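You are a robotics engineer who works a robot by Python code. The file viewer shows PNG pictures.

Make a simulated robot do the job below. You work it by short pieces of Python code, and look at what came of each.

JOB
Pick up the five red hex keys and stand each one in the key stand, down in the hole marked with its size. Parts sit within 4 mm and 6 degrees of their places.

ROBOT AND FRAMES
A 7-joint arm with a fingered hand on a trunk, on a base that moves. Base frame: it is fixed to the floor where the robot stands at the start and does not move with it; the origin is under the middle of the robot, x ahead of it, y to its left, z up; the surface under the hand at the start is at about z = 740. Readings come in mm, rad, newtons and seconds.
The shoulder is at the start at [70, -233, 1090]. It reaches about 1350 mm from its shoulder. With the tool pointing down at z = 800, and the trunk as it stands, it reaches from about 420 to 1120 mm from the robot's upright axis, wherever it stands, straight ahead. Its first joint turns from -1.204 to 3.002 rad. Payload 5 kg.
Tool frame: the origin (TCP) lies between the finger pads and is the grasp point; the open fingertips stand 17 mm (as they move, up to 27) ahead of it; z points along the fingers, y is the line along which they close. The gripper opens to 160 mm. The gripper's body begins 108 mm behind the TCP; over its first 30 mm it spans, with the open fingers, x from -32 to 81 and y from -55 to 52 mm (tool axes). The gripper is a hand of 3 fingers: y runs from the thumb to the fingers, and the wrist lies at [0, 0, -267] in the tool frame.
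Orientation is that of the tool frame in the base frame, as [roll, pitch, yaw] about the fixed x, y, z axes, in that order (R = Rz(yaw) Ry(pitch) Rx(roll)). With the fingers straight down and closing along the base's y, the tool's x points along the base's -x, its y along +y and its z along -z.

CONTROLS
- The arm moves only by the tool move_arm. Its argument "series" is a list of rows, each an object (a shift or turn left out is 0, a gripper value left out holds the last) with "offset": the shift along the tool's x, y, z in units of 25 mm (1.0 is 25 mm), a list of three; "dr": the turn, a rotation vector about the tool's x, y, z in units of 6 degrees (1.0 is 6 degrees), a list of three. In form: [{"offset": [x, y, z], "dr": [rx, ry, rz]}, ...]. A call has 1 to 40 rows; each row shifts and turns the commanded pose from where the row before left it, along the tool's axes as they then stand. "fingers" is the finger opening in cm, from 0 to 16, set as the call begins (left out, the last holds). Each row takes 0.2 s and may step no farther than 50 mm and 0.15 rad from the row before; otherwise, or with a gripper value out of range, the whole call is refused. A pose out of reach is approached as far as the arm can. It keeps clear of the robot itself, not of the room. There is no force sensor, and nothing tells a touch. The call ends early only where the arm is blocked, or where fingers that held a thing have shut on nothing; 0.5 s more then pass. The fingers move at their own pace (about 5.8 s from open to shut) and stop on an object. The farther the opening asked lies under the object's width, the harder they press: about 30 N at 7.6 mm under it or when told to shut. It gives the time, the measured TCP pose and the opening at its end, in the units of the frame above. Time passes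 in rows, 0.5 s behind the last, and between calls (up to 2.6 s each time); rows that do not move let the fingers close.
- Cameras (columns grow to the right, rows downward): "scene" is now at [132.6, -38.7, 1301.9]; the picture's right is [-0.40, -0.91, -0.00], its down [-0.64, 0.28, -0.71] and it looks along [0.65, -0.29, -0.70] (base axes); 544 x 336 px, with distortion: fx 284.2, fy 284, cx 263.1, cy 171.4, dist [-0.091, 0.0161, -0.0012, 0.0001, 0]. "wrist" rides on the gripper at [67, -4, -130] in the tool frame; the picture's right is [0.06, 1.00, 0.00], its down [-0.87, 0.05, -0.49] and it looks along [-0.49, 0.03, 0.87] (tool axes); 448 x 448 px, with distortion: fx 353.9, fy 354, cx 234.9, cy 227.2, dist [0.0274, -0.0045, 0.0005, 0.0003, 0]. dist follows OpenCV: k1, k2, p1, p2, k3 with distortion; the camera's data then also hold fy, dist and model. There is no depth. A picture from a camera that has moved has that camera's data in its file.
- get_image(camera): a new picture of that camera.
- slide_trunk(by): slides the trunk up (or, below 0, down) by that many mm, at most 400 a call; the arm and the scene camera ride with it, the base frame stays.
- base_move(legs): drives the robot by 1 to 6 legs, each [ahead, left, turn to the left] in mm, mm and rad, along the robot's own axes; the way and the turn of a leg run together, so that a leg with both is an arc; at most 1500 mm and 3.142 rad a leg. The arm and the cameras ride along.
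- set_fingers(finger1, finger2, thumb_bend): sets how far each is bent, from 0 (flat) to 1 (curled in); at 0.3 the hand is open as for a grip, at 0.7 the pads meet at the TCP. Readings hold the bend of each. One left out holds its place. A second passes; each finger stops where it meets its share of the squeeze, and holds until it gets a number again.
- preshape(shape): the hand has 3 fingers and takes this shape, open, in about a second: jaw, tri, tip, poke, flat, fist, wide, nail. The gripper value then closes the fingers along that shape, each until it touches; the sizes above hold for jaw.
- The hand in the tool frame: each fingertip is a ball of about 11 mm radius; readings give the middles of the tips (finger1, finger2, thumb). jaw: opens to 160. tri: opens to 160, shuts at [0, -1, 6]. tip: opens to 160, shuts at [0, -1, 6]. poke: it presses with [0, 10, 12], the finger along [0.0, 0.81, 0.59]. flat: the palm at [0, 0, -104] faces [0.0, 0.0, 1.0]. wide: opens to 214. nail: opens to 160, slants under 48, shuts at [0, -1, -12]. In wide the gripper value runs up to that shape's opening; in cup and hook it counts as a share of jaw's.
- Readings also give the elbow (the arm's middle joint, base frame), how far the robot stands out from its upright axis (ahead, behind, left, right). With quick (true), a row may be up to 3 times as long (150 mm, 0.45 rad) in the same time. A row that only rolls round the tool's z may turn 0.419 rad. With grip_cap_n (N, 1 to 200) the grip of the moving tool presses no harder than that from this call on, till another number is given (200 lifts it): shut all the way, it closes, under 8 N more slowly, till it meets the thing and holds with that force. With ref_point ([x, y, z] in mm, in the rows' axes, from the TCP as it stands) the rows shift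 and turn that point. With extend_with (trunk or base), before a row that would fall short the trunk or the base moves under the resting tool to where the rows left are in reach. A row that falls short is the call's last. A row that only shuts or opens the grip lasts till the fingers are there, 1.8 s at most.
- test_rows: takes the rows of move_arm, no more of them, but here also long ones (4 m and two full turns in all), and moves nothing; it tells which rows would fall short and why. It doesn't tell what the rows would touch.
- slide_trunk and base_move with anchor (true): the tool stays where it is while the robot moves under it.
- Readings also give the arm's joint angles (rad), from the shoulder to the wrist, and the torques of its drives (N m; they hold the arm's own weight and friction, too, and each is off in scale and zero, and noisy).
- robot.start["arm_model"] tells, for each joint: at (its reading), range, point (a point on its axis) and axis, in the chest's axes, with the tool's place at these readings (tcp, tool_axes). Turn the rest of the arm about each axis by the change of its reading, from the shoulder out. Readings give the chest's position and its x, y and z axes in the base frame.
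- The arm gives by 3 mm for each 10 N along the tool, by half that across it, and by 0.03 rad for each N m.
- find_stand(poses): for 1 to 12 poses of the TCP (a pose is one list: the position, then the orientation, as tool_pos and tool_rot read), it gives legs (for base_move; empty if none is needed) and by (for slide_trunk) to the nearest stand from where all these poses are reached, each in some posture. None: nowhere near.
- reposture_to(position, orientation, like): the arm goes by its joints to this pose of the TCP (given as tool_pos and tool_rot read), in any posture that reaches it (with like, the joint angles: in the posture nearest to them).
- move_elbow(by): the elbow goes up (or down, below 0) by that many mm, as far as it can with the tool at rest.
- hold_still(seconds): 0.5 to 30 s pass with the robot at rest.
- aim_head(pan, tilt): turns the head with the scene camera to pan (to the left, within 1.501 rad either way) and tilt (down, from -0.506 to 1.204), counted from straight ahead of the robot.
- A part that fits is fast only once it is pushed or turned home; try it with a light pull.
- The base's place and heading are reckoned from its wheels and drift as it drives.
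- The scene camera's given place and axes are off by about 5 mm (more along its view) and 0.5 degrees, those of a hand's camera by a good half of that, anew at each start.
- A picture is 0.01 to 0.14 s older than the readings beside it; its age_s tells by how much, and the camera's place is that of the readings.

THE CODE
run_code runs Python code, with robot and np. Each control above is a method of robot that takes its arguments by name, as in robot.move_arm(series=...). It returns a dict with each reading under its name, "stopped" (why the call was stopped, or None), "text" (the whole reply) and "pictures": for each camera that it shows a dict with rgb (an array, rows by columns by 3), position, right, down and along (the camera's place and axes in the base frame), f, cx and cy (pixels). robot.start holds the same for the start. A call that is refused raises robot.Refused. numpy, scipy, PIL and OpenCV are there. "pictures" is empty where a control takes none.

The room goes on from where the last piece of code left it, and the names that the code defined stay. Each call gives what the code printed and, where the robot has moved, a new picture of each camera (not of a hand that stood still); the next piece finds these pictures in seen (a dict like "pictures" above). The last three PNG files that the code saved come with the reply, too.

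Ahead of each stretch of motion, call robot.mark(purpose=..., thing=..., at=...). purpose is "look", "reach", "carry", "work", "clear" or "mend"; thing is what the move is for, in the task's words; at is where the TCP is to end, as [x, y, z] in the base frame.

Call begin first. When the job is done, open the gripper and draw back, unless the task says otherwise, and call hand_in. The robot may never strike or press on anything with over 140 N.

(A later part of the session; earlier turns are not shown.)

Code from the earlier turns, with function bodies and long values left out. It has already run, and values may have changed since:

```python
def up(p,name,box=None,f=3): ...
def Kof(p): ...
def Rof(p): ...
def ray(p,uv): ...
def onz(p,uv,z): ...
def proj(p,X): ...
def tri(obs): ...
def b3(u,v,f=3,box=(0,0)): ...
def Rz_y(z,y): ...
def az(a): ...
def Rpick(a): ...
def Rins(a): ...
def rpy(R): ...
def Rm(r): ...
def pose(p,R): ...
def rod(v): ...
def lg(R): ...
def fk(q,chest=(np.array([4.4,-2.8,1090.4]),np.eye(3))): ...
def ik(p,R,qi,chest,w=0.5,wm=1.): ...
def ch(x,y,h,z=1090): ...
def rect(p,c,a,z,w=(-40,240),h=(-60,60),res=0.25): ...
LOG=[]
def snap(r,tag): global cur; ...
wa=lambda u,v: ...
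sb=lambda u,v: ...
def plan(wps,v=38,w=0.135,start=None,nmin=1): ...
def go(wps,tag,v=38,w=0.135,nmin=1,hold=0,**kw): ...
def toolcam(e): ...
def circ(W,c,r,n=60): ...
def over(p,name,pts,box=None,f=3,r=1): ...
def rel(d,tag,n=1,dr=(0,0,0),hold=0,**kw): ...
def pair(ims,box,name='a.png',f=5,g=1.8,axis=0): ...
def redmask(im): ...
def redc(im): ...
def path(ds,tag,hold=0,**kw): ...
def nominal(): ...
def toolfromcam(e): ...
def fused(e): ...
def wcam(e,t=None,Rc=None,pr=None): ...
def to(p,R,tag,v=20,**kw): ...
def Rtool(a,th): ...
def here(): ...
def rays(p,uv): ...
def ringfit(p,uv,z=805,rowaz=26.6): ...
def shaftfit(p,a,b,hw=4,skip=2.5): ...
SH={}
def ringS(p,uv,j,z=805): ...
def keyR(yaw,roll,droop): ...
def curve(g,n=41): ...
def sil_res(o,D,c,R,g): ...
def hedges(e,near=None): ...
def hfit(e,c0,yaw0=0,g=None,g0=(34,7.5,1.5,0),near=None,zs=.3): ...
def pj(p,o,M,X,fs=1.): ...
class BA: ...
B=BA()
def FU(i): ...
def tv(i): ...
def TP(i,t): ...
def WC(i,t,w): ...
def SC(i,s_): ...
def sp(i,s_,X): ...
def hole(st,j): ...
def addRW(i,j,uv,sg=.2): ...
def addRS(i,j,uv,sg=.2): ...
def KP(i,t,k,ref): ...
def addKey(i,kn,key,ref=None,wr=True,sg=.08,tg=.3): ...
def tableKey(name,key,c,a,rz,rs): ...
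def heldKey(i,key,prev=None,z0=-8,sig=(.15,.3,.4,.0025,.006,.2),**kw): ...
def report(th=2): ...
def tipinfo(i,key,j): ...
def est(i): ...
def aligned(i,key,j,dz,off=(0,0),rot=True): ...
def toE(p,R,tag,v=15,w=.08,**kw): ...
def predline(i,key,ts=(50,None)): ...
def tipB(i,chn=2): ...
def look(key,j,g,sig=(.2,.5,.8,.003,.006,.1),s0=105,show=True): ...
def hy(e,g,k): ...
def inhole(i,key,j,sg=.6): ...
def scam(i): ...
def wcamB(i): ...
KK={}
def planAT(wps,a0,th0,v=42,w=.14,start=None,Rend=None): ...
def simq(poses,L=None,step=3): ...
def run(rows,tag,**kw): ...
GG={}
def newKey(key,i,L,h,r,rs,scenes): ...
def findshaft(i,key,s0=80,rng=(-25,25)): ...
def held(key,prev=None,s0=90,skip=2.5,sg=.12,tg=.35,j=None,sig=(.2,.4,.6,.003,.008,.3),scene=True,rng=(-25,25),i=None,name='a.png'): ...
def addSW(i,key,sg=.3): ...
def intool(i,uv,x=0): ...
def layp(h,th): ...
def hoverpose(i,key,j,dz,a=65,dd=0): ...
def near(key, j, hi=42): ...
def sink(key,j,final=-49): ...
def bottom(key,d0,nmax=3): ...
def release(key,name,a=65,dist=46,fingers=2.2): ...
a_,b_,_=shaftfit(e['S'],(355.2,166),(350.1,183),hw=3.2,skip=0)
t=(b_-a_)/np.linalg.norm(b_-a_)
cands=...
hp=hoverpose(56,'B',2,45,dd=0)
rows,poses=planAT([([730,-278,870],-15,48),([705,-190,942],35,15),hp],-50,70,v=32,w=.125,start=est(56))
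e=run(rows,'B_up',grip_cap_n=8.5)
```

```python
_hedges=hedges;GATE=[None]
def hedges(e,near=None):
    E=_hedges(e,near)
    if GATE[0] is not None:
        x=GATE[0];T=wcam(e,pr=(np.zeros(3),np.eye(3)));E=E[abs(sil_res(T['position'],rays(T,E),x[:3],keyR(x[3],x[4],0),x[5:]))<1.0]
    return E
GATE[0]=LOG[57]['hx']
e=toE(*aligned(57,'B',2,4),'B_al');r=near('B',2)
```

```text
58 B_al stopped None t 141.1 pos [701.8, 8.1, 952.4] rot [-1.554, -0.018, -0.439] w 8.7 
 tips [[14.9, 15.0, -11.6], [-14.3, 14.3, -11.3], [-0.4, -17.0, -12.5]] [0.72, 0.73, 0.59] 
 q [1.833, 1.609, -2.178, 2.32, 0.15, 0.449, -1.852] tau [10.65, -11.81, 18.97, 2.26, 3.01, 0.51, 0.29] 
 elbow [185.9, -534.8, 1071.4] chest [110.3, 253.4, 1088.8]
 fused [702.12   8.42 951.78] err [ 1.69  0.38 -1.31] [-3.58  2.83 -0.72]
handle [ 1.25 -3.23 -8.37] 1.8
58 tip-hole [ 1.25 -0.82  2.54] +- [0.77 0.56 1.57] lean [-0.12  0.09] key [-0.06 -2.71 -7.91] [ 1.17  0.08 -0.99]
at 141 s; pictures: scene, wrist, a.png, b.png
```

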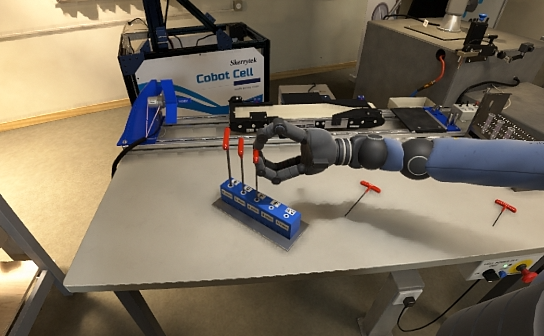

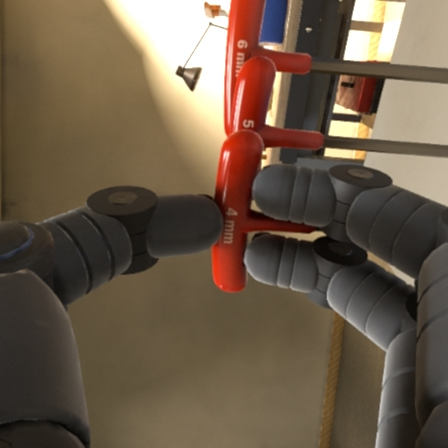

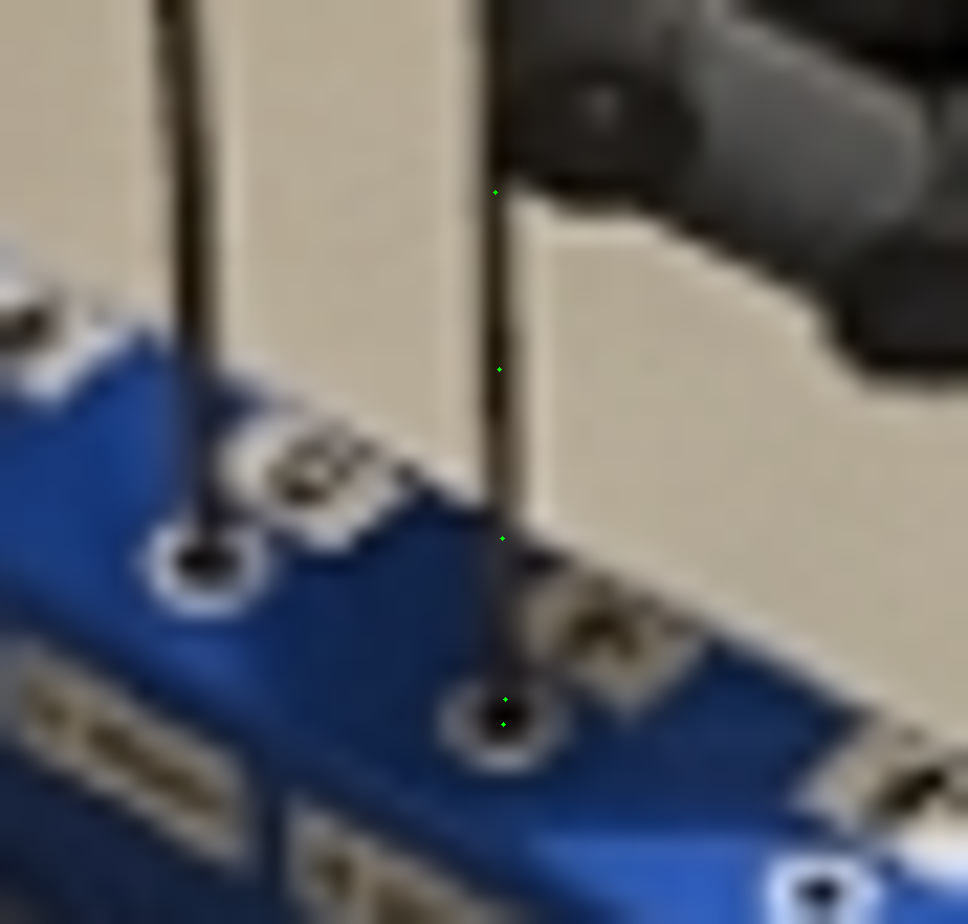

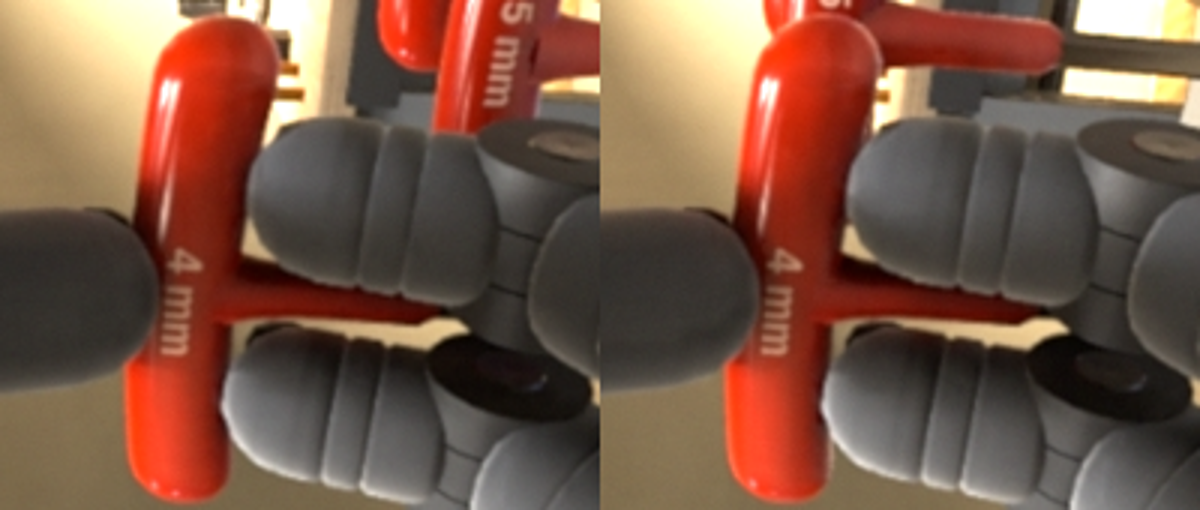

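```python
for i in (0,6,14,17,25,30,41,43,45,50,52,56,57,58):
    S=scam(i);out=[]
    for j in (2,3,4):
        h=hole(B.v['st'],j);out.append((onz(S,ringS(LOG[i]['S'],proj(S,h),j)[0],h[2])-h)[:2])
    print(i,np.ravel(out),LOG[i]['S']['position'],LOG[i]['r']['chest position'],LOG[i]['r']['robot x, y, heading'],LOG[i]['S']['age_s'])
```

```text
0 [ 0.05 -0.05  0.04  0.09 -0.01 -0.  ] [ 243.1  217.  1309.6] [112.9, 257.0, 1089.3] [104.9, 260.8, -0.006] 0.017
6 [ 0.05 -0.02  0.06  0.09  0.06  0.02] [ 244.   216.7 1309.3] [113.8, 256.4, 1090.1] [104.7, 260.3, -0.006] 0.033
14 [ 0.28 -0.21  0.22 -0.28  0.09 -0.07] [ 240.8  212.8 1310.6] [111.3, 253.5, 1090.4] [104.6, 260.3, -0.006] 0.022
17 [ 0.02 -0.02  0.04 -0.07  0.19  0.16] [ 241.1  213.1 1309.4] [111.8, 253.6, 1089.9] [104.7, 260.3, -0.006] 0.03
25 [-0.01 -0.06 -0.01 -0.08  0.18  0.11] [ 241.   213.1 1309.4] [111.8, 253.6, 1089.9] [104.7, 260.4, -0.006] 0.016
30 [ 0.13  0.03 -0.03 -0.04 -0.04 -0.03] [ 239.4  212.5 1309.7] [109.2, 253.2, 1089.6] [104.7, 260.3, -0.006] 0.042
41 [ 0.17 -0.04  0.05 -0.08 -0.05 -0.2 ] [ 238.4  212.8 1310.3] [109.0, 254.2, 1089.4] [104.7, 260.3, -0.006] 0.032
43 [ 0.37 -0.08 -0.05 -0.2   0.07  0.  ] [ 240.5  212.8 1309.4] [110.5, 253.8, 1089.4] [104.6, 260.3, -0.006] 0.032
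45 [ 0.22 -0.03 -0.08 -0.11  0.02  0.03] [ 240.3  212.9 1309.4] [110.4, 253.9, 1089.4] [104.7, 260.3, -0.006] 0.037
50 [ 0.34 -0.11 -0.12 -0.09  0.17  0.04] [ 239.9  212.8 1309.4] [110.0, 253.8, 1089.4] [104.7, 260.4, -0.006] 0.019
52 [ 0.04  0.05  0.04 -0.07  0.14  0.04] [ 240.9  212.8 1309.5] [110.9, 253.8, 1089.6] [104.7, 260.3, -0.006] 0.028
56 [-0.01 -0.05  0.09 -0.09  0.28  0.05] [ 240.8  212.9 1310.1] [110.4, 253.4, 1090.4] [104.7, 260.3, -0.006] 0.045
57 [ 0.03 -0.11  0.   -0.18  0.31 -0.05] [ 239.8  212.9 1310.3] [111.2, 253.3, 1090.7] [104.6, 260.3, -0.006] 0.04
58 [ 0.26 -0.16 -0.21 -0.18 -0.05  0.  ] [ 240.   212.7 1309.6] [110.3, 253.4, 1088.8] [104.6, 260.3, -0.006] 0.043
at 141 s; pictures: none, as the robot has not moved
```

```python
S0MIN=79
_near=near
def near(key,j,hi=37):
    _near(key,j,hi);i=len(LOG)-1;B.F.pop(('hw',i));B.solve(2);return tipinfo(i,key,j)
r=near('B',2)
e=path([[-r[0],-r[1],-.6],[0,0,-.8]],'B_al2');r=near('B',2)
```

```text
handle [ 1.67 -3.2  -8.86] 1.82
58 tip-hole [ 0.86 -1.29  2.65] +- [0.77 0.52 1.58] lean [-0.39 -0.6 ] key [-0.3  -2.65 -7.08] [ 1.12 -0.01 -1.72]
58 tip-hole [ 0.83 -1.21  2.7 ] +- [0.78 0.53 1.59] lean [-0.32 -0.55] key [-0.46 -2.67 -7.24] [ 1.08  0.   -1.65]
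59 B_al2 stopped None t 141.5 pos [700.3, 9.0, 949.6] rot [-1.554, -0.018, -0.439] w 8.7 
 tips [[14.9, 15.0, -11.6], [-14.3, 14.3, -11.3], [-0.4, -17.0, -12.5]] [0.72, 0.73, 0.59] 
 q [1.831, 1.609, -2.18, 2.321, 0.152, 0.445, -1.855] tau [9.8, -11.61, 19.34, 2.61, 3.21, 0.58, 0.23] 
 elbow [186.3, -532.1, 1072.6] chest [110.1, 253.5, 1088.8]
 cam [ 705.9 -136.2  953.6] [  66.85   -4.96 -128.99]
handle [ 0.79 -3.26 -7.86] 1.74
59 tip-hole [-0.16 -0.06  0.78] +- [0.78 0.53 1.59] lean [-0.25 -0.4 ] key [-0.29 -2.69 -7.26] [ 1.11  0.02 -1.46]
59 tip-hole [-0.18  0.01  0.76] +- [0.79 0.55 1.61] lean [-0.19 -0.34] key [-0.41 -2.66 -7.42] [ 1.08  0.01 -1.38]
at 142 s; pictures: scene, wrist, a.png, b.png
```

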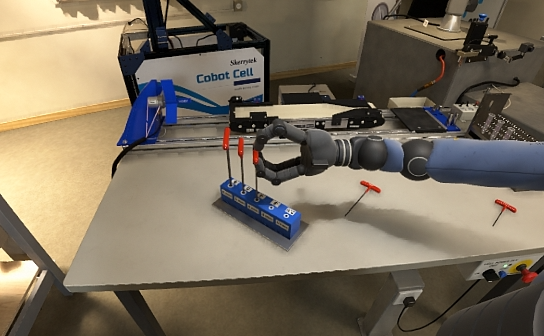

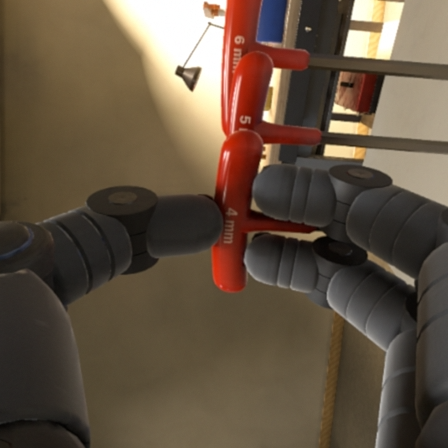

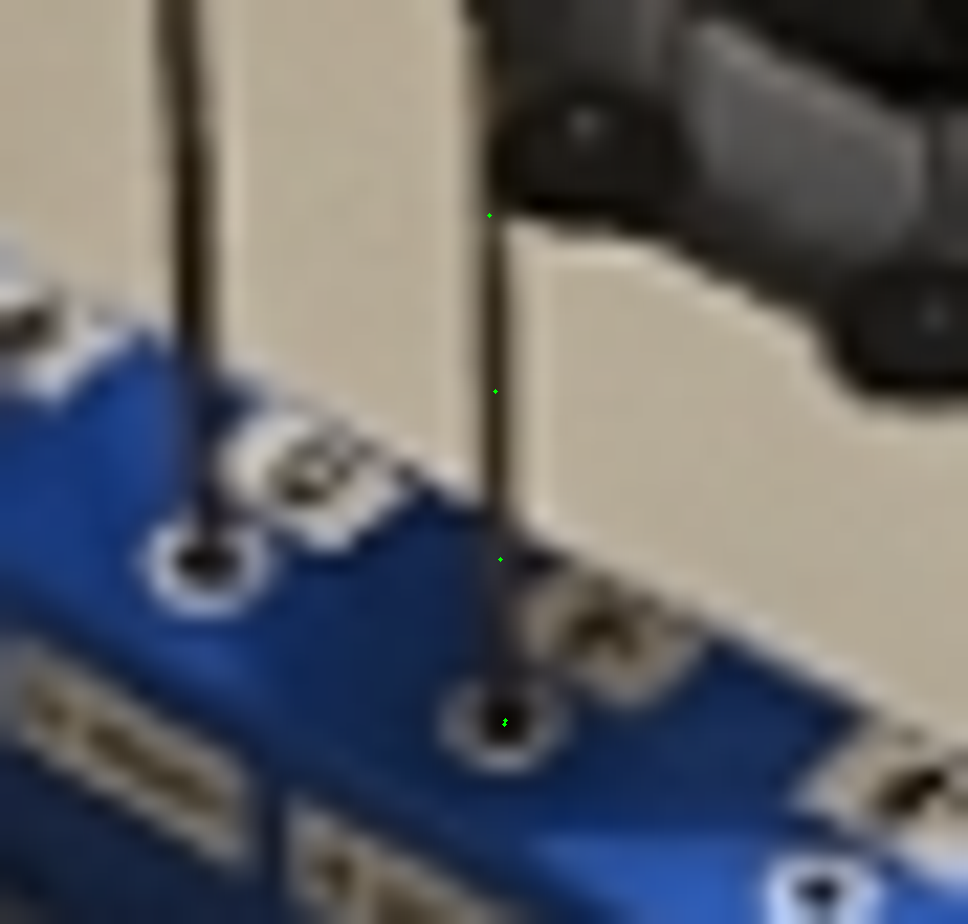

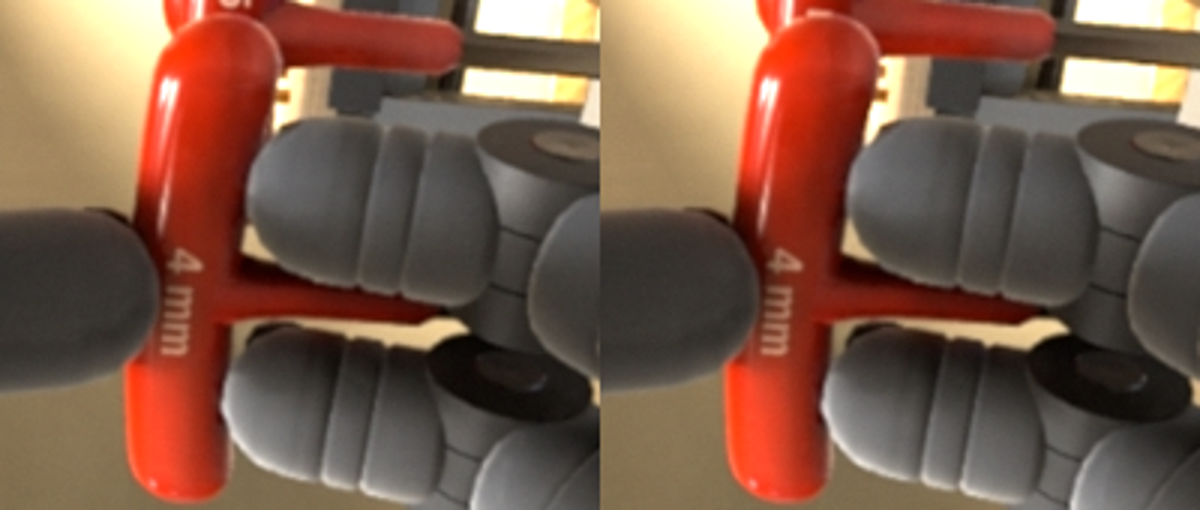

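```python
t0=e['r']['joint torques'][4]
e=path([[0,0,-2],[0,0,-2]],'B_in1');r=near('B',2)
if r[2]<-2 and e['r']['joint torques'][4]>t0-.45:e=sink('B',2)
```

```text
60 B_in1 stopped None t 142.4 pos [700.3, 8.6, 946.9] rot [-1.554, -0.017, -0.439] w 8.7 
 tips [[14.9, 15.0, -11.6], [-14.3, 14.3, -11.3], [-0.4, -17.0, -12.5]] [0.72, 0.73, 0.59] 
 q [1.822, 1.607, -2.185, 2.32, 0.159, 0.445, -1.864] tau [10.28, -12.57, 19.03, 2.95, 3.05, 0.56, 0.28] 
 elbow [185.5, -537.7, 1072.7] chest [110.1, 253.4, 1088.8]
 cam [ 705.  -135.4  949.1] [  65.49   -3.24 -128.31]
handle [ 0.97 -3.23 -8.02] 1.73
60 tip-hole [-0.68  0.11 -2.72] +- [0.79 0.55 1.59] lean [-0.32 -0.42] key [-0.24 -2.66 -7.25] [ 1.11  0.02 -1.55]
60 tip-hole [-0.71  0.23 -2.73] +- [0.8  0.57 1.64] lean [-0.24 -0.33] key [-0.4  -2.63 -7.46] [ 1.08  0.01 -1.44]
61 B_in2 stopped None t 143.6 pos [699.8, 7.0, 941.2] rot [-1.543, -0.023, -0.439] w 8.6 
 tips [[14.9, 15.0, -11.6], [-14.5, 13.7, -12.4], [-0.4, -17.0, -12.5]] [0.72, 0.73, 0.59] 
 q [1.81, 1.602, -2.192, 2.313, 0.18, 0.456, -1.878] tau [9.51, -12.86, 19.2, 2.48, 3.12, 0.52, 0.19] 
 elbow [191.4, -537.2, 1069.8] chest [110.1, 253.5, 1088.8]
 fused [700.63   6.93 941.29] err [ 0.14 -1.51  0.57] [ 0.2  -6.36  0.27]
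handle [ 1.24 -3.25 -8.42] 2.09
61 tip-hole [ 1.52 -0.65 -7.94] +- [0.81 0.59 1.59] lean [0.43 0.28] key [-0.2  -2.63 -7.19] [ 1.13  0.02 -1.17]
61 tip-hole [ 1.54 -0.51 -7.97] +- [0.82 0.62 1.66] lean [0.55 0.38] key [-0.4  -2.6  -7.45] [ 1.07  0.01 -1.03]
62 B_in3 stopped None t 145.3 pos [701.9, 7.3, 899.2] rot [-1.557, -0.019, -0.438] w 8.6 
 tips [[14.9, 15.0, -11.6], [-14.5, 13.7, -12.4], [-0.4, -17.0, -12.5]] [0.72, 0.73, 0.59] 
 q [1.744, 1.571, -2.22, 2.286, 0.223, 0.459, -1.934] tau [11.4, -8.95, 19.07, 3.57, 3.04, 0.76, 0.15] 
 elbow [207.1, -536.3, 1072.9] chest [110.2, 253.4, 1088.8]
 fused [702.12   7.75 900.21] err [ 1.56 -0.57  0.15] [-5.52  2.68  0.65]
handle [ 0.11 -3.29 -7.29] 1.84
no shaft
62 tip-hole [  1.26  -1.23 -48.69] +- [1.96 4.01 1.57] lean [-0.18 -0.29] key [-0.38 -2.7  -7.27] [ 1.18  0.03 -1.06]
62 tip-hole [  1.2   -1.35 -48.82] +- [1.97 4.02 1.65] lean [-0.15 -0.31] key [-0.47 -2.58 -7.4 ] [ 1.14  0.01 -1.07]
at 145 s; pictures: scene, wrist, a.png, b.png
```

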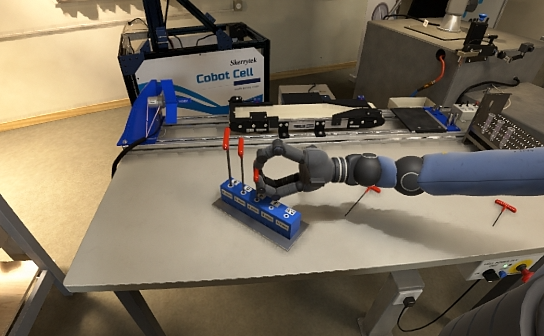

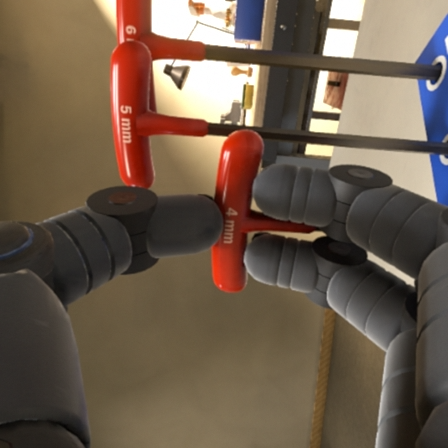

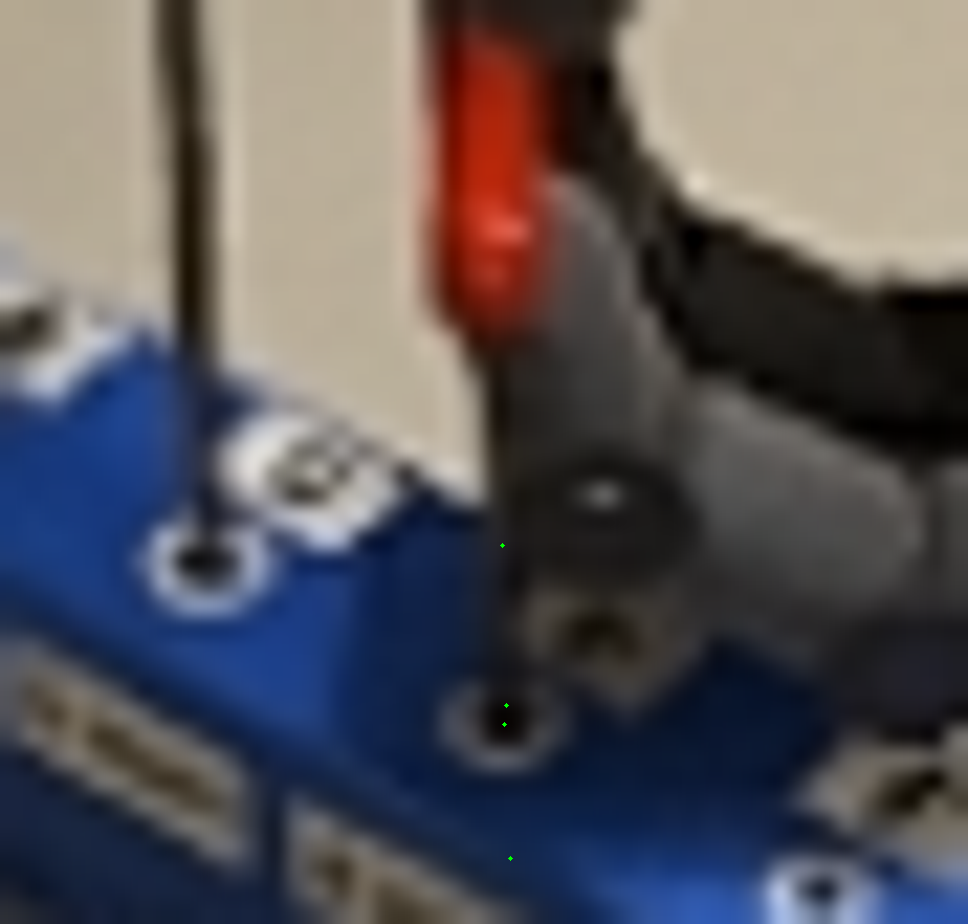

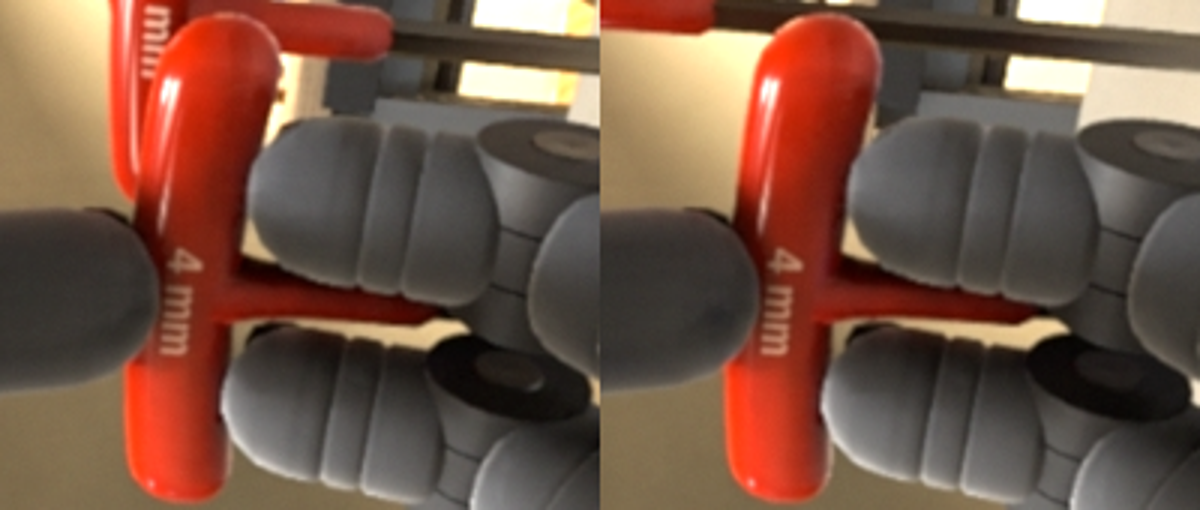

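```python
if bottom('B',48.8,2):e=release('B','4 mm red hex key',fingers=2.0)
up(LOG[-1]['S'],'a.png',(190,100,330,240),8)
```

```text
63 B_bot stopped None t 145.8 pos [701.7, 8.1, 896.9] rot [-1.557, -0.021, -0.438] w 8.6 
 tips [[14.9, 15.0, -11.6], [-14.5, 13.7, -12.4], [-0.4, -17.0, -12.5]] [0.72, 0.73, 0.59] 
 q [1.738, 1.566, -2.224, 2.283, 0.23, 0.461, -1.939] tau [10.69, -8.25, 18.29, 3.25, 2.62, 0.58, 0.2] 
 elbow [209.4, -536.1, 1072.8] chest [110.3, 253.4, 1088.8]
 cam [ 707.2 -136.5  901.7] [  66.4    -5.18 -128.56]
depth 51.96757778907045
64 B_bot stopped None t 146.3 pos [701.1, 8.8, 896.4] rot [-1.558, -0.024, -0.438] w 8.2 
 tips [[15.2, 13.4, -12.2], [-14.5, 13.7, -12.4], [0.5, -18.1, -12.3]] [0.73, 0.73, 0.58] 
 q [1.735, 1.564, -2.224, 2.281, 0.234, 0.463, -1.941] tau [7.31, -9.36, 15.12, 1.49, 0.97, 0.17, 0.19] 
 elbow [206.7, -533.5, 1074.8] chest [109.8, 253.6, 1089.0]
 cam [ 706.1 -135.8  899.7] [  65.92   -3.37 -128.8 ]
depth 53.074569946419274
65 B_rel stopped None t 148.8 pos [682.8, -32.8, 893.9] rot [-1.56, -0.021, -0.439] w 19.8 
 tips [[15.0, 20.8, -11.0], [-14.7, 20.5, -10.7], [-0.2, -21.5, -13.3]] [0.7, 0.71, 0.56] 
 q [1.721, 1.66, -2.187, 2.267, 0.173, 0.555, -1.95] tau [6.83, -8.7, 18.43, 3.28, 2.78, 0.85, 0.17] 
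 elbow [156.9, -536.2, 1065.4] chest [109.8, 253.5, 1089.7]
 cam [ 687.  -179.   897.9] [  66.01   -4.02 -130.52]
at 149 s; pictures: scene, wrist, a.png
```

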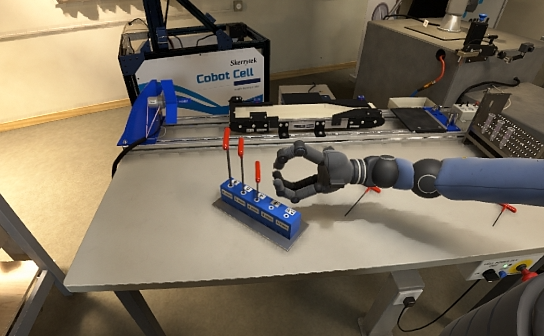

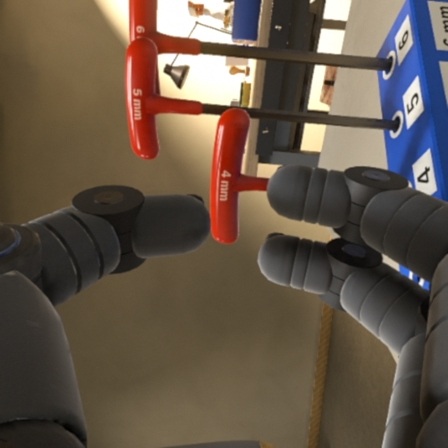

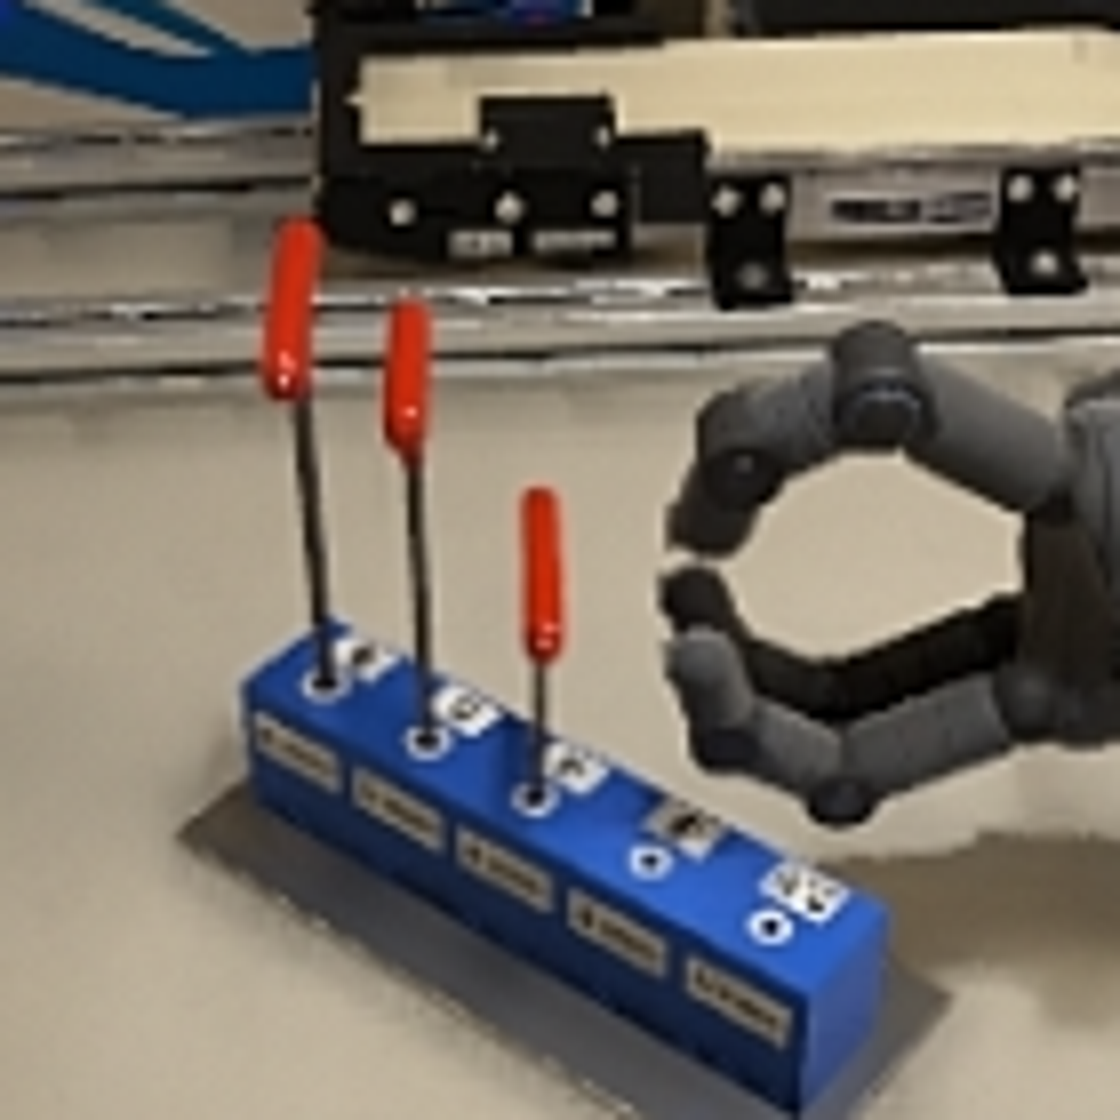

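```python
GATE[0]=None
for i in(51,56):
    p,R=FU(i);c,a=KK['C'];y0=lg(R.T@Rpick(a))[2]
    if i==51:x=hfit(LOG[i].copy(),R.T@(c-p),yaw0=y0,g0=(26,7,2,0))[0];print(x,p+R@x[:3])
    W=wcamB(i)
    u=[(95,290),(3,155)] if i==51 else [(378*3,82*3),(445*3,113*3)]
    A_,B_=onz(W,b3(*u[0]),744.3),onz(W,b3(*u[1]),743.3);print(A_,np.degrees(np.arctan2(*(B_-A_)[1::-1])))
c=np.r_[(FU(51)[0]+FU(51)[1]@x[:3])[:2],745.5];a=111.0;KK['C']=(c,a)
pc=np.r_[(c+az(a)*1.9)[:2],770]
wp=[([690,-150,895],52,25),([690,-270,845],-5,70),(pc,a-180,90)]
rows,poses=planAT(wp,65,0);print(len(rows),robot.test_rows(series=rows+[{'offset':[0,0,.65]}]*2)['text']);simq(poses)
rows2,poses2=planAT([([675,-325,815],-45,68),([700,-270,875],-5,42),([675,-190,945],38,14),([660,-12,1000],65,0)],a-180,90,v=45,w=.15,start=(pc,Rpick(a)));simq(poses2,148)
rb,_=planAT(wp,65,0,v=100,w=.3);print(robot.test_rows(series=rb+rows2)['text'])
```

```text
[  5.43 -70.76  26.54  -2.12   0.    25.41   6.75   1.96   0.06] [ 651.48 -350.87  745.31]
[ 637.71 -319.03  744.3 ] 108.45712227267329
[ 637.8  -318.51  744.3 ] 112.41853025351038
24 every row is in reach
fingertips at the last pose, as now bent (base frame): [[629.0, -335.0, 748.0], [657.0, -325.0, 748.0], [658.0, -369.0, 749.0]]
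0 [683. -33. 894.] [ 1.69  1.65 -2.17  2.25  0.19  0.56 -1.94] 0.0 wr [ 492. -326.  907.] el [ 159. -539. 1066.] 
3 [ 688. -104.  895.] [ 1.68  1.78 -1.91  2.25 -0.2   0.5  -1.92] 0.0 wr [ 477. -370.  990.] el [  91. -533. 1067.] 
6 [ 690. -175.  893.] [ 1.68  1.82 -1.66  2.3  -0.63  0.27 -1.77] 0.0 wr [ 462. -371. 1088.] el [  67. -529. 1073.] 
9 [ 690. -215.  880.] [ 1.68  1.74 -1.5   2.35 -0.98  0.02 -1.45] 0.0 wr [ 477. -329. 1148.] el [ 111. -536. 1085.] 
12 [ 690. -247.  860.] [ 1.67  1.59 -1.42  2.33 -1.33 -0.1  -1.02] 0.0 wr [ 526. -283. 1180.] el [ 196. -539. 1097.] 
15 [ 689. -278.  839.] [ 2.38  1.44 -2.21  2.24 -1.47 -0.08 -0.63] 0.1 wr [ 586. -263. 1185.] el [ 256. -530. 1146.] 
18 [ 680. -308.  816.] [ 2.5   1.35 -2.45  2.14 -1.47  0.02 -0.31] 0.0 wr [ 630. -276. 1172.] el [ 281. -520. 1189.] 
21 [ 663. -334.  789.] [ 2.52  1.35 -2.54  2.06 -1.47  0.09 -0.01] 0.0 wr [ 648. -313. 1149.] el [ 278. -521. 1187.] 
24 [ 651. -349.  770.] [ 2.53  1.39 -2.57  2.03 -1.47  0.11  0.19] 2.0 wr [ 647. -340. 1129.] el [ 266. -526. 1169.] 
0 [ 651. -349.  770.] [-0.39  2.39 -0.27  2.08 -0.57  0.34  0.38] 0.2 wr [ 630. -326. 1126.] el [ 356. -369. 1450.] [ 598. -211.  770.]
3 [ 664. -338.  794.] [-0.35  2.38 -0.18  2.19 -0.7   0.1   0.25] 0.0 wr [ 617. -270. 1145.] el [ 344. -369. 1456.] [ 585. -217.  763.]
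6 [ 682. -316.  828.] [-0.25  2.31 -0.13  2.34 -0.77 -0.25 -0.01] 0.0 wr [ 565. -228. 1155.] el [ 300. -396. 1443.] [ 577. -237.  759.]
9 [ 697. -286.  859.] [ 0.02  2.12 -0.3   2.44 -0.64 -0.48 -0.53] 0.0 wr [ 496. -253. 1147.] el [ 201. -463. 1371.] [ 590. -256.  761.]
12 [ 697. -254.  892.] [ 0.42  2.07 -0.8   2.47 -0.14 -0.38 -1.23] 0.0 wr [ 418. -315. 1104.] el [  94. -482. 1324.] [ 613. -262.  770.]
15 [ 683. -218.  926.] [ 0.57  2.07 -1.11  2.4   0.25  0.03 -1.62] 0.0 wr [ 381. -369. 1054.] el [  53. -485. 1300.] [ 636. -242.  787.]
18 [ 669. -140.  966.] [ 0.62  1.97 -1.14  2.34  0.38  0.41 -1.72] 0.0 wr [ 411. -379. 1020.] el [  76. -507. 1249.] [ 655. -156.  819.]
21 [661. -26. 997.] [ 0.63  1.78 -1.02  2.37  0.29  0.49 -1.74] 0.0 wr [ 466. -320. 1008.] el [ 134. -532. 1170.] [660. -28. 849.]
22 [ 660.  -12. 1000.] [ 0.64  1.76 -1.    2.38  0.27  0.49 -1.74] 0.0 wr [ 472. -310. 1007.] el [ 143. -534. 1159.] [660. -12. 852.]
every row is in reach
fingertips at the last pose, as now bent (base frame): [[667.0, -29.0, 980.0], [640.0, -16.0, 980.0], [653.0, -24.0, 1022.0]]
at 149 s; pictures: scene, wrist
```

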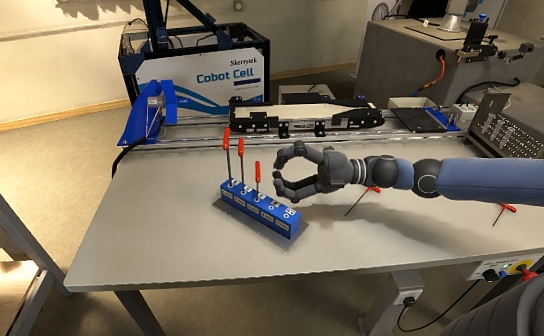

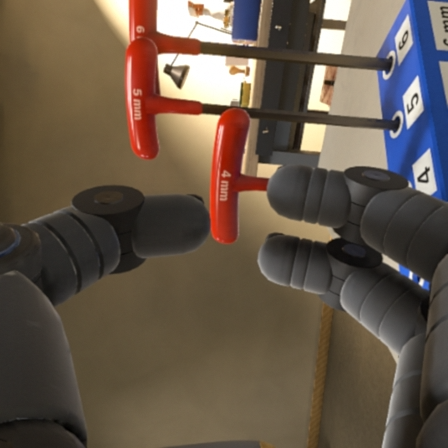

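```python
robot.mark(purpose='reach',thing='3 mm red hex key',at=[float(pc[0]),float(pc[1]),738])
e=run(rows,'C_hover',fingers=1.9)
c,a=newKey('C',len(LOG)-1,150,25.4,6.75,1.6,[14,43,55])
up(e['W'],'a.png',(120,100,448,320),4)
```

```text
66 C_hover stopped None t 158.0 pos [650.5, -348.4, 769.4] rot [3.133, 0.001, -2.771] w 19.8 
 tips [[14.8, 21.1, -11.5], [-14.7, 20.5, -10.7], [0.5, -21.5, -13.9]] [0.7, 0.71, 0.56] 
 q [-0.3, 2.101, -0.059, 2.075, -0.984, 0.262, 0.272] tau [17.65, 37.52, 16.92, -8.17, -0.3, 0.19, 0.17] 
 elbow [292.3, -458.3, 1347.4] chest [110.4, 254.9, 1089.3]
[ 0.45 -2.76 22.72  0.01  0.   25.11  6.66  1.91  0.04] 0.3277389095648203 0.17862193263851323 117
w [ 0.2  -0.91 -1.94 -1.18 -0.92 -4.26] [0. 0. 0. 0. 0. 0.]
s [-0.04 -0.62  1.57 -3.2   8.06 -1.04 -0.71] [0. 0. 0. 0. 0. 0. 0.]
st [775.61  40.93 806.52  26.42  43.92] [0. 0. 0. 0. 0.]
zt [739.13] [0.]
{}
[ 650.61 -350.59  745.35] 111.13889081037465 [149.34  25.4    0.39]
at 158 s; pictures: scene, wrist, a.png
```

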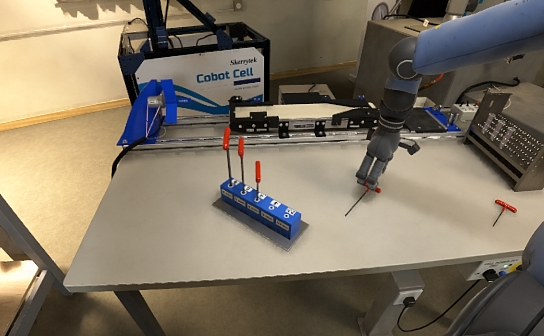

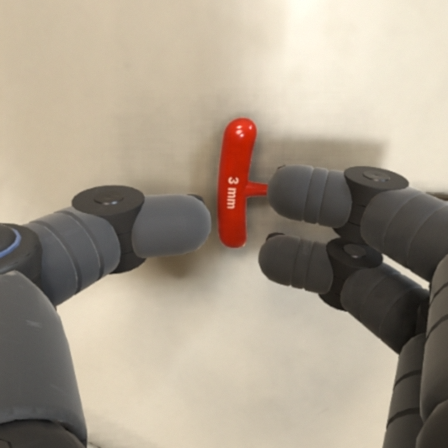

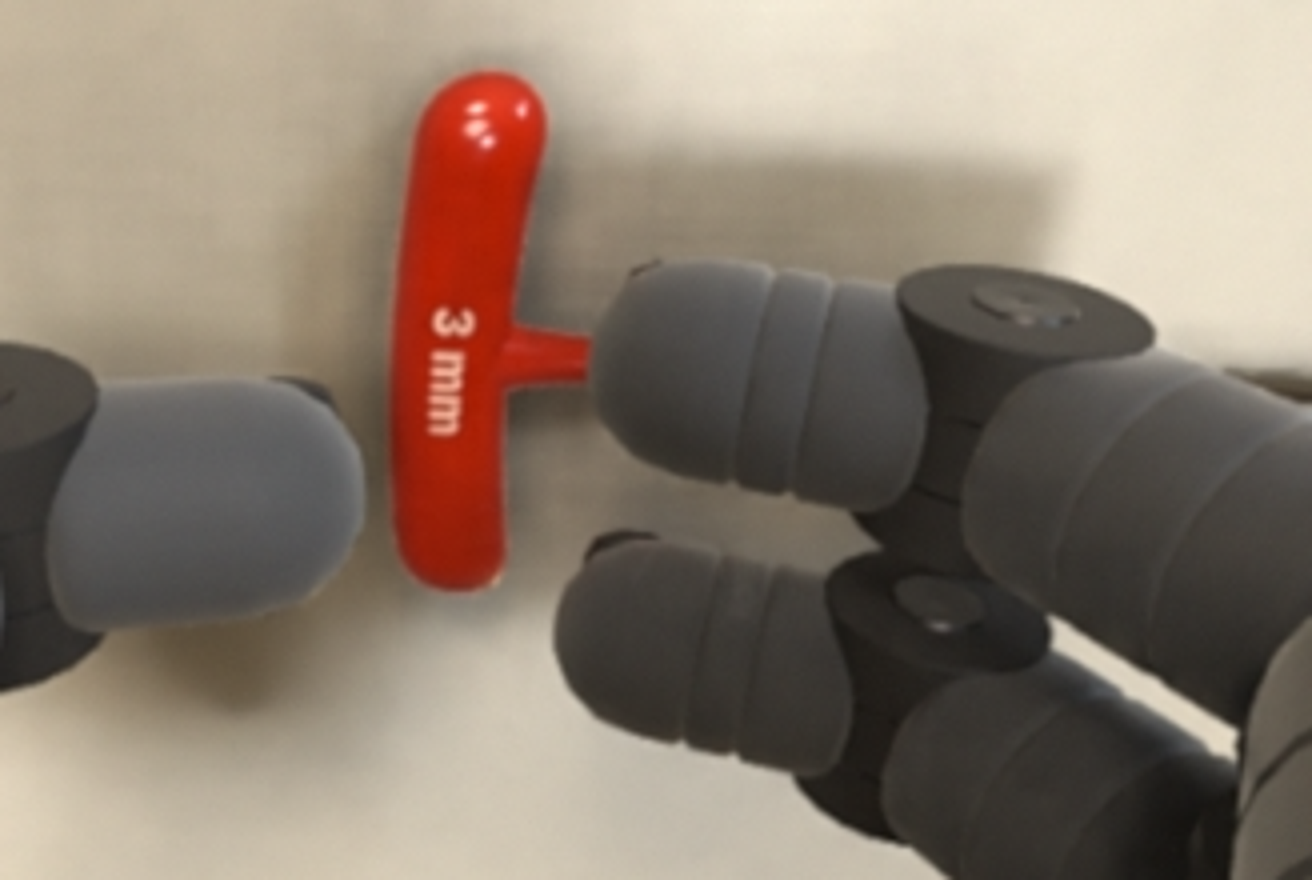

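```python
def pick(key,c,a,j,cap,name,at,s0):
    e=toE(np.r_[(c+az(a)*1.8)[:2],736.4],Rpick(a),key+'_down',v=12);x=hfit(e,np.array([0,-2,-7.5]),g=GG[key],zs=1)[0];print(x)
    if abs(x[0])>1.5 or abs(x[1]+2.5)>1.5:return e
    e=rel([0,0,0],key+'_grip',fingers=0,grip_cap_n=cap);iG=len(LOG)-1
    held(key,None,j=j,s0=s0,rng=(-3,6))
    robot.mark(purpose='carry',thing=name,at=at)
    if 8<e['r']['grip_width']<16:
        e=path([[0,0,5],[0,0,8],[0,0,8],[0,0,8]],key+'_lift');held(key,iG,j=j,s0=s0,rng=(0,14))
    pair([LOG[-2]['W'],e['W']],(120,100,448,320),'b.png',f=3,g=1.2);return e
e=pick('C',c,a,3,9,'3 mm red hex key, to the hole marked 3',[661,-11,902],85)
```

```text
67 C_down stopped None t 159.2 pos [650.2, -347.9, 738.0] rot [-3.139, -0.001, -2.769] w 20.1 
 tips [[15.0, 20.9, -11.8], [-14.9, 19.6, -11.3], [0.5, -21.5, -13.9]] [0.71, 0.71, 0.56] 
 q [-0.363, 2.086, -0.044, 2.075, -0.958, 0.208, 0.279] tau [17.12, 35.7, 15.71, -7.7, -0.16, 0.01, 0.27] 
 elbow [306.4, -462.4, 1331.8] chest [110.1, 254.8, 1089.4]
 fused [ 649.81 -348.04  738.23] err [-0.15  0.87  1.83] [-3.05  0.57  3.33]
[ 0.74 -2.94 -7.59  0.01  0.   25.11  6.66  1.91  0.04]
68 C_grip stopped None t 160.5 pos [650.6, -347.6, 737.5] rot [-3.139, -0.001, -2.769] w 10.4 
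 tips [[15.1, 15.2, -12.1], [-15.4, 14.2, -11.9], [0.8, -16.6, -14.3]] [0.73, 0.73, 0.58] 
 q [-0.365, 2.086, -0.044, 2.075, -0.958, 0.208, 0.279] tau [17.49, 36.49, 15.49, -6.94, -0.34, 0.0, 0.2] 
 elbow [306.4, -462.4, 1331.8] chest [110.2, 254.8, 1089.4]
 cam [ 589.3 -375.6  867.8] [  67.42   -4.1  -130.22]
handle [ 0.77 -3.28 -7.6 ] 0.88 0.24 79
shaft 91 (array([356.18, 201.35]), array([344.7, 214.4]), np.float64(0.07495459262507553))
68 tip-hole [ -60.3  -193.17  -61.89] +- [0.93 1.3  1.73] lean [-20.47  53.51] key [ 0.45 -2.79 -7.46] [ 0.46 -0.01  0.05]
69 C_lift stopped None t 161.7 pos [649.7, -348.8, 766.3] rot [-3.138, 0.001, -2.769] w 9.5 
 tips [[15.1, 15.2, -12.1], [-15.3, 14.7, -12.1], [0.8, -16.6, -14.3]] [0.73, 0.73, 0.58] 
 q [-0.309, 2.101, -0.054, 2.08, -0.984, 0.244, 0.278] tau [16.72, 37.21, 16.73, -7.91, -0.47, 0.27, 0.22] 
 elbow [293.9, -459.0, 1347.3] chest [110.1, 254.8, 1089.3]
 cam [ 589.7 -377.5  896.7] [  66.2    -5.36 -130.45]
handle [ 1.03 -2.98 -7.96] 0.56 0.24 79
shaft 85 (array([358.38, 194.55]), array([346.72, 207.73]), np.float64(0.06697233816800388))
69 tip-hole [ -60.17 -194.3   -36.37] +- [0.9  1.29 1.59] lean [-20.4   53.52] key [ 0.3  -2.51 -7.2 ] [ 0.5  -0.08  1.15]
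at 162 s; pictures: scene, wrist, a.png, b.png
```

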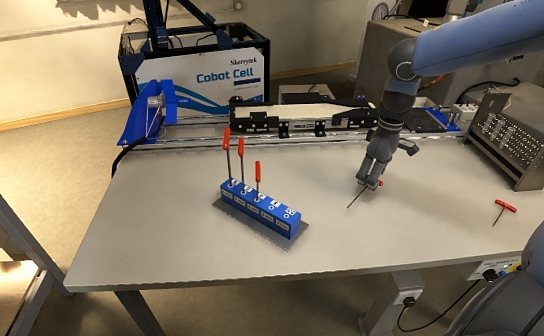

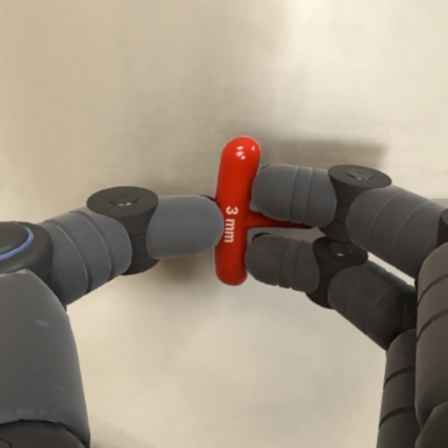

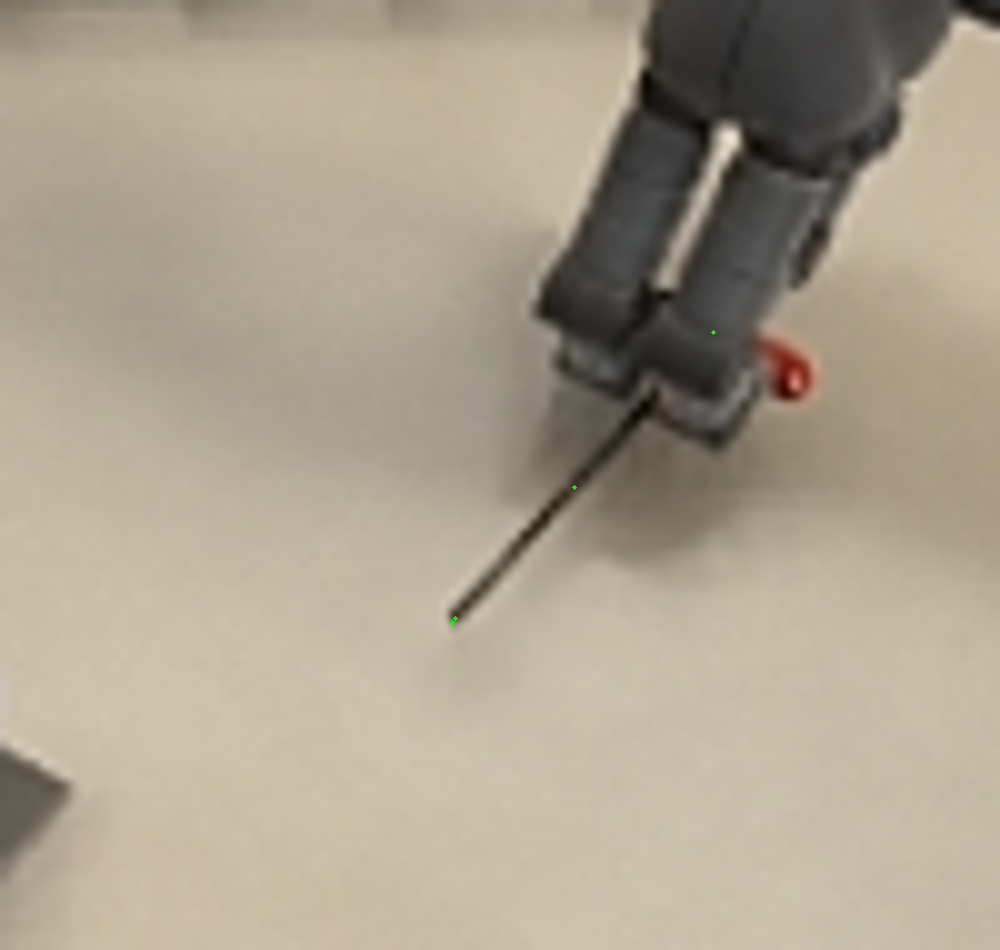

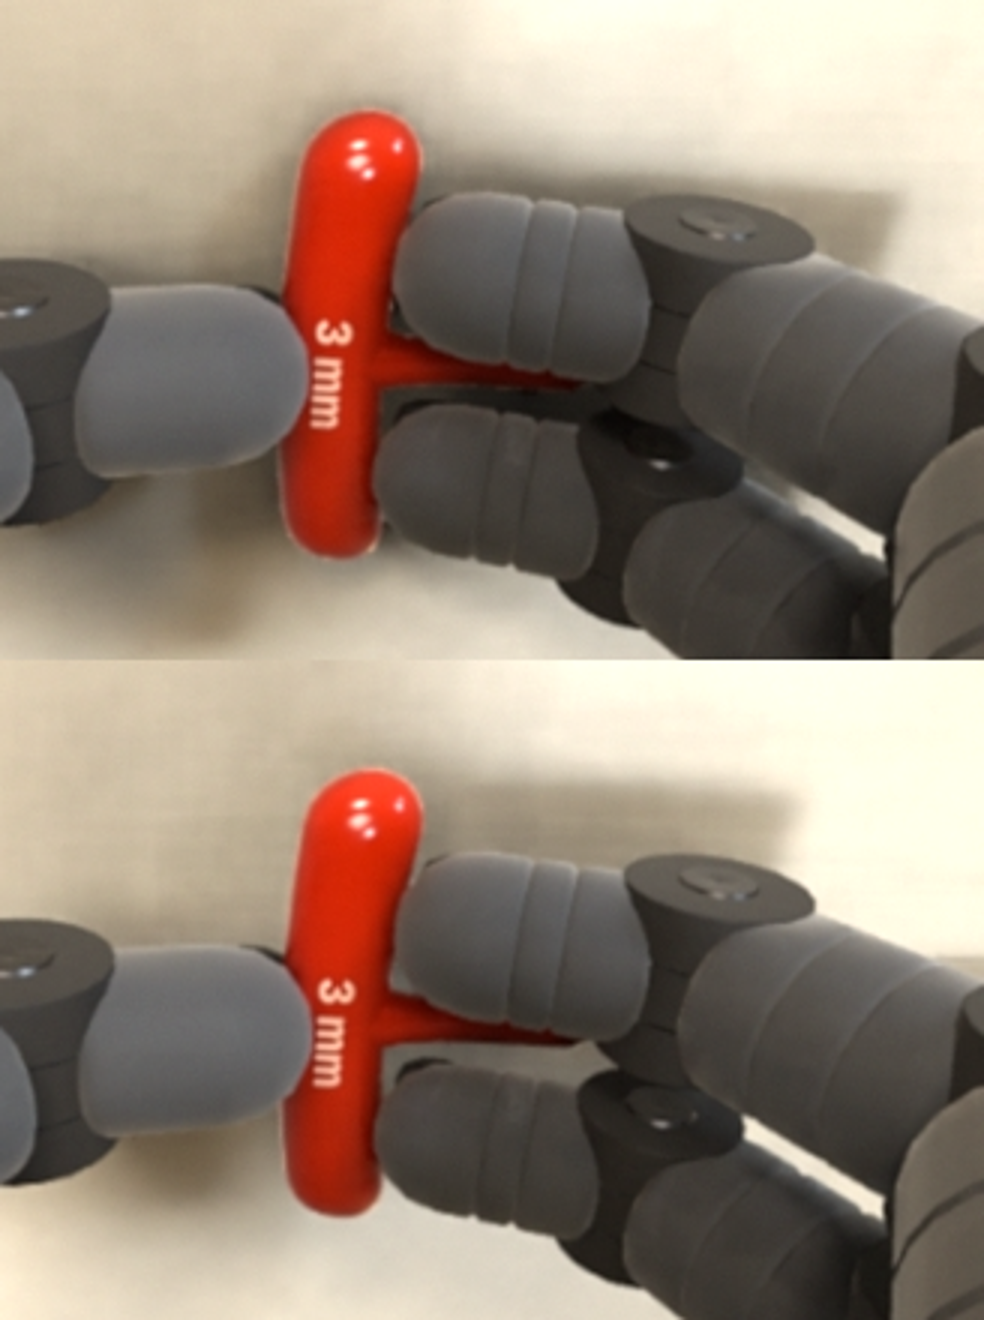

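```python
rows,poses=planAT([([668,-325,840],-50,62)],a-180,90,v=26,w=.115,start=est(69))
e=run(rows,'C_mid');held('C',69,j=3,s0=90,rng=(-12,20),name='c.png')
k=B.v['k',70]
if abs(np.degrees(k[5]))<10 and e['hx'][2]<-5.5:
    hp=hoverpose(70,'C',3,45,dd=-2)
    rows,poses=planAT([([690,-275,890],-5,38),([672,-190,950],38,13),hp],-50,62,v=32,w=.125,start=est(70))
    e=run(rows,'C_up',grip_cap_n=7);held('C',70,j=3,s0=88,rng=(-22,25))
pair([LOG[-2]['W'],e['W']],(120,100,448,320),'b.png',f=3,g=1.3)
```

```text
70 C_mid stopped None t 163.6 pos [667.5, -324.1, 840.3] rot [-2.654, 0.0, -2.449] w 9.5 
 tips [[15.1, 15.2, -12.1], [-15.3, 14.7, -12.1], [0.8, -16.6, -14.3]] [0.73, 0.73, 0.58] 
 q [-0.267, 2.265, -0.009, 2.36, -1.0, -0.23, 0.272] tau [17.06, 29.93, 13.37, -8.2, -0.89, -0.38, 0.25] 
 elbow [300.8, -404.1, 1429.6] chest [110.3, 255.4, 1089.7]
handle [ 1.35 -3.12 -8.35] 0.74 0.24 71
shaft 84 (array([360.96, 184.08]), array([357.39, 196.75]), np.float64(0.06153454683680376))
70 tip-hole [ -84.58 -190.62   27.03] +- [1.01 1.21 1.64] lean [-35.92  44.32] key [ 0.49 -2.47 -6.89] [  0.6    0.32 -22.66]
at 164 s; pictures: scene, wrist, c.png, b.png
```

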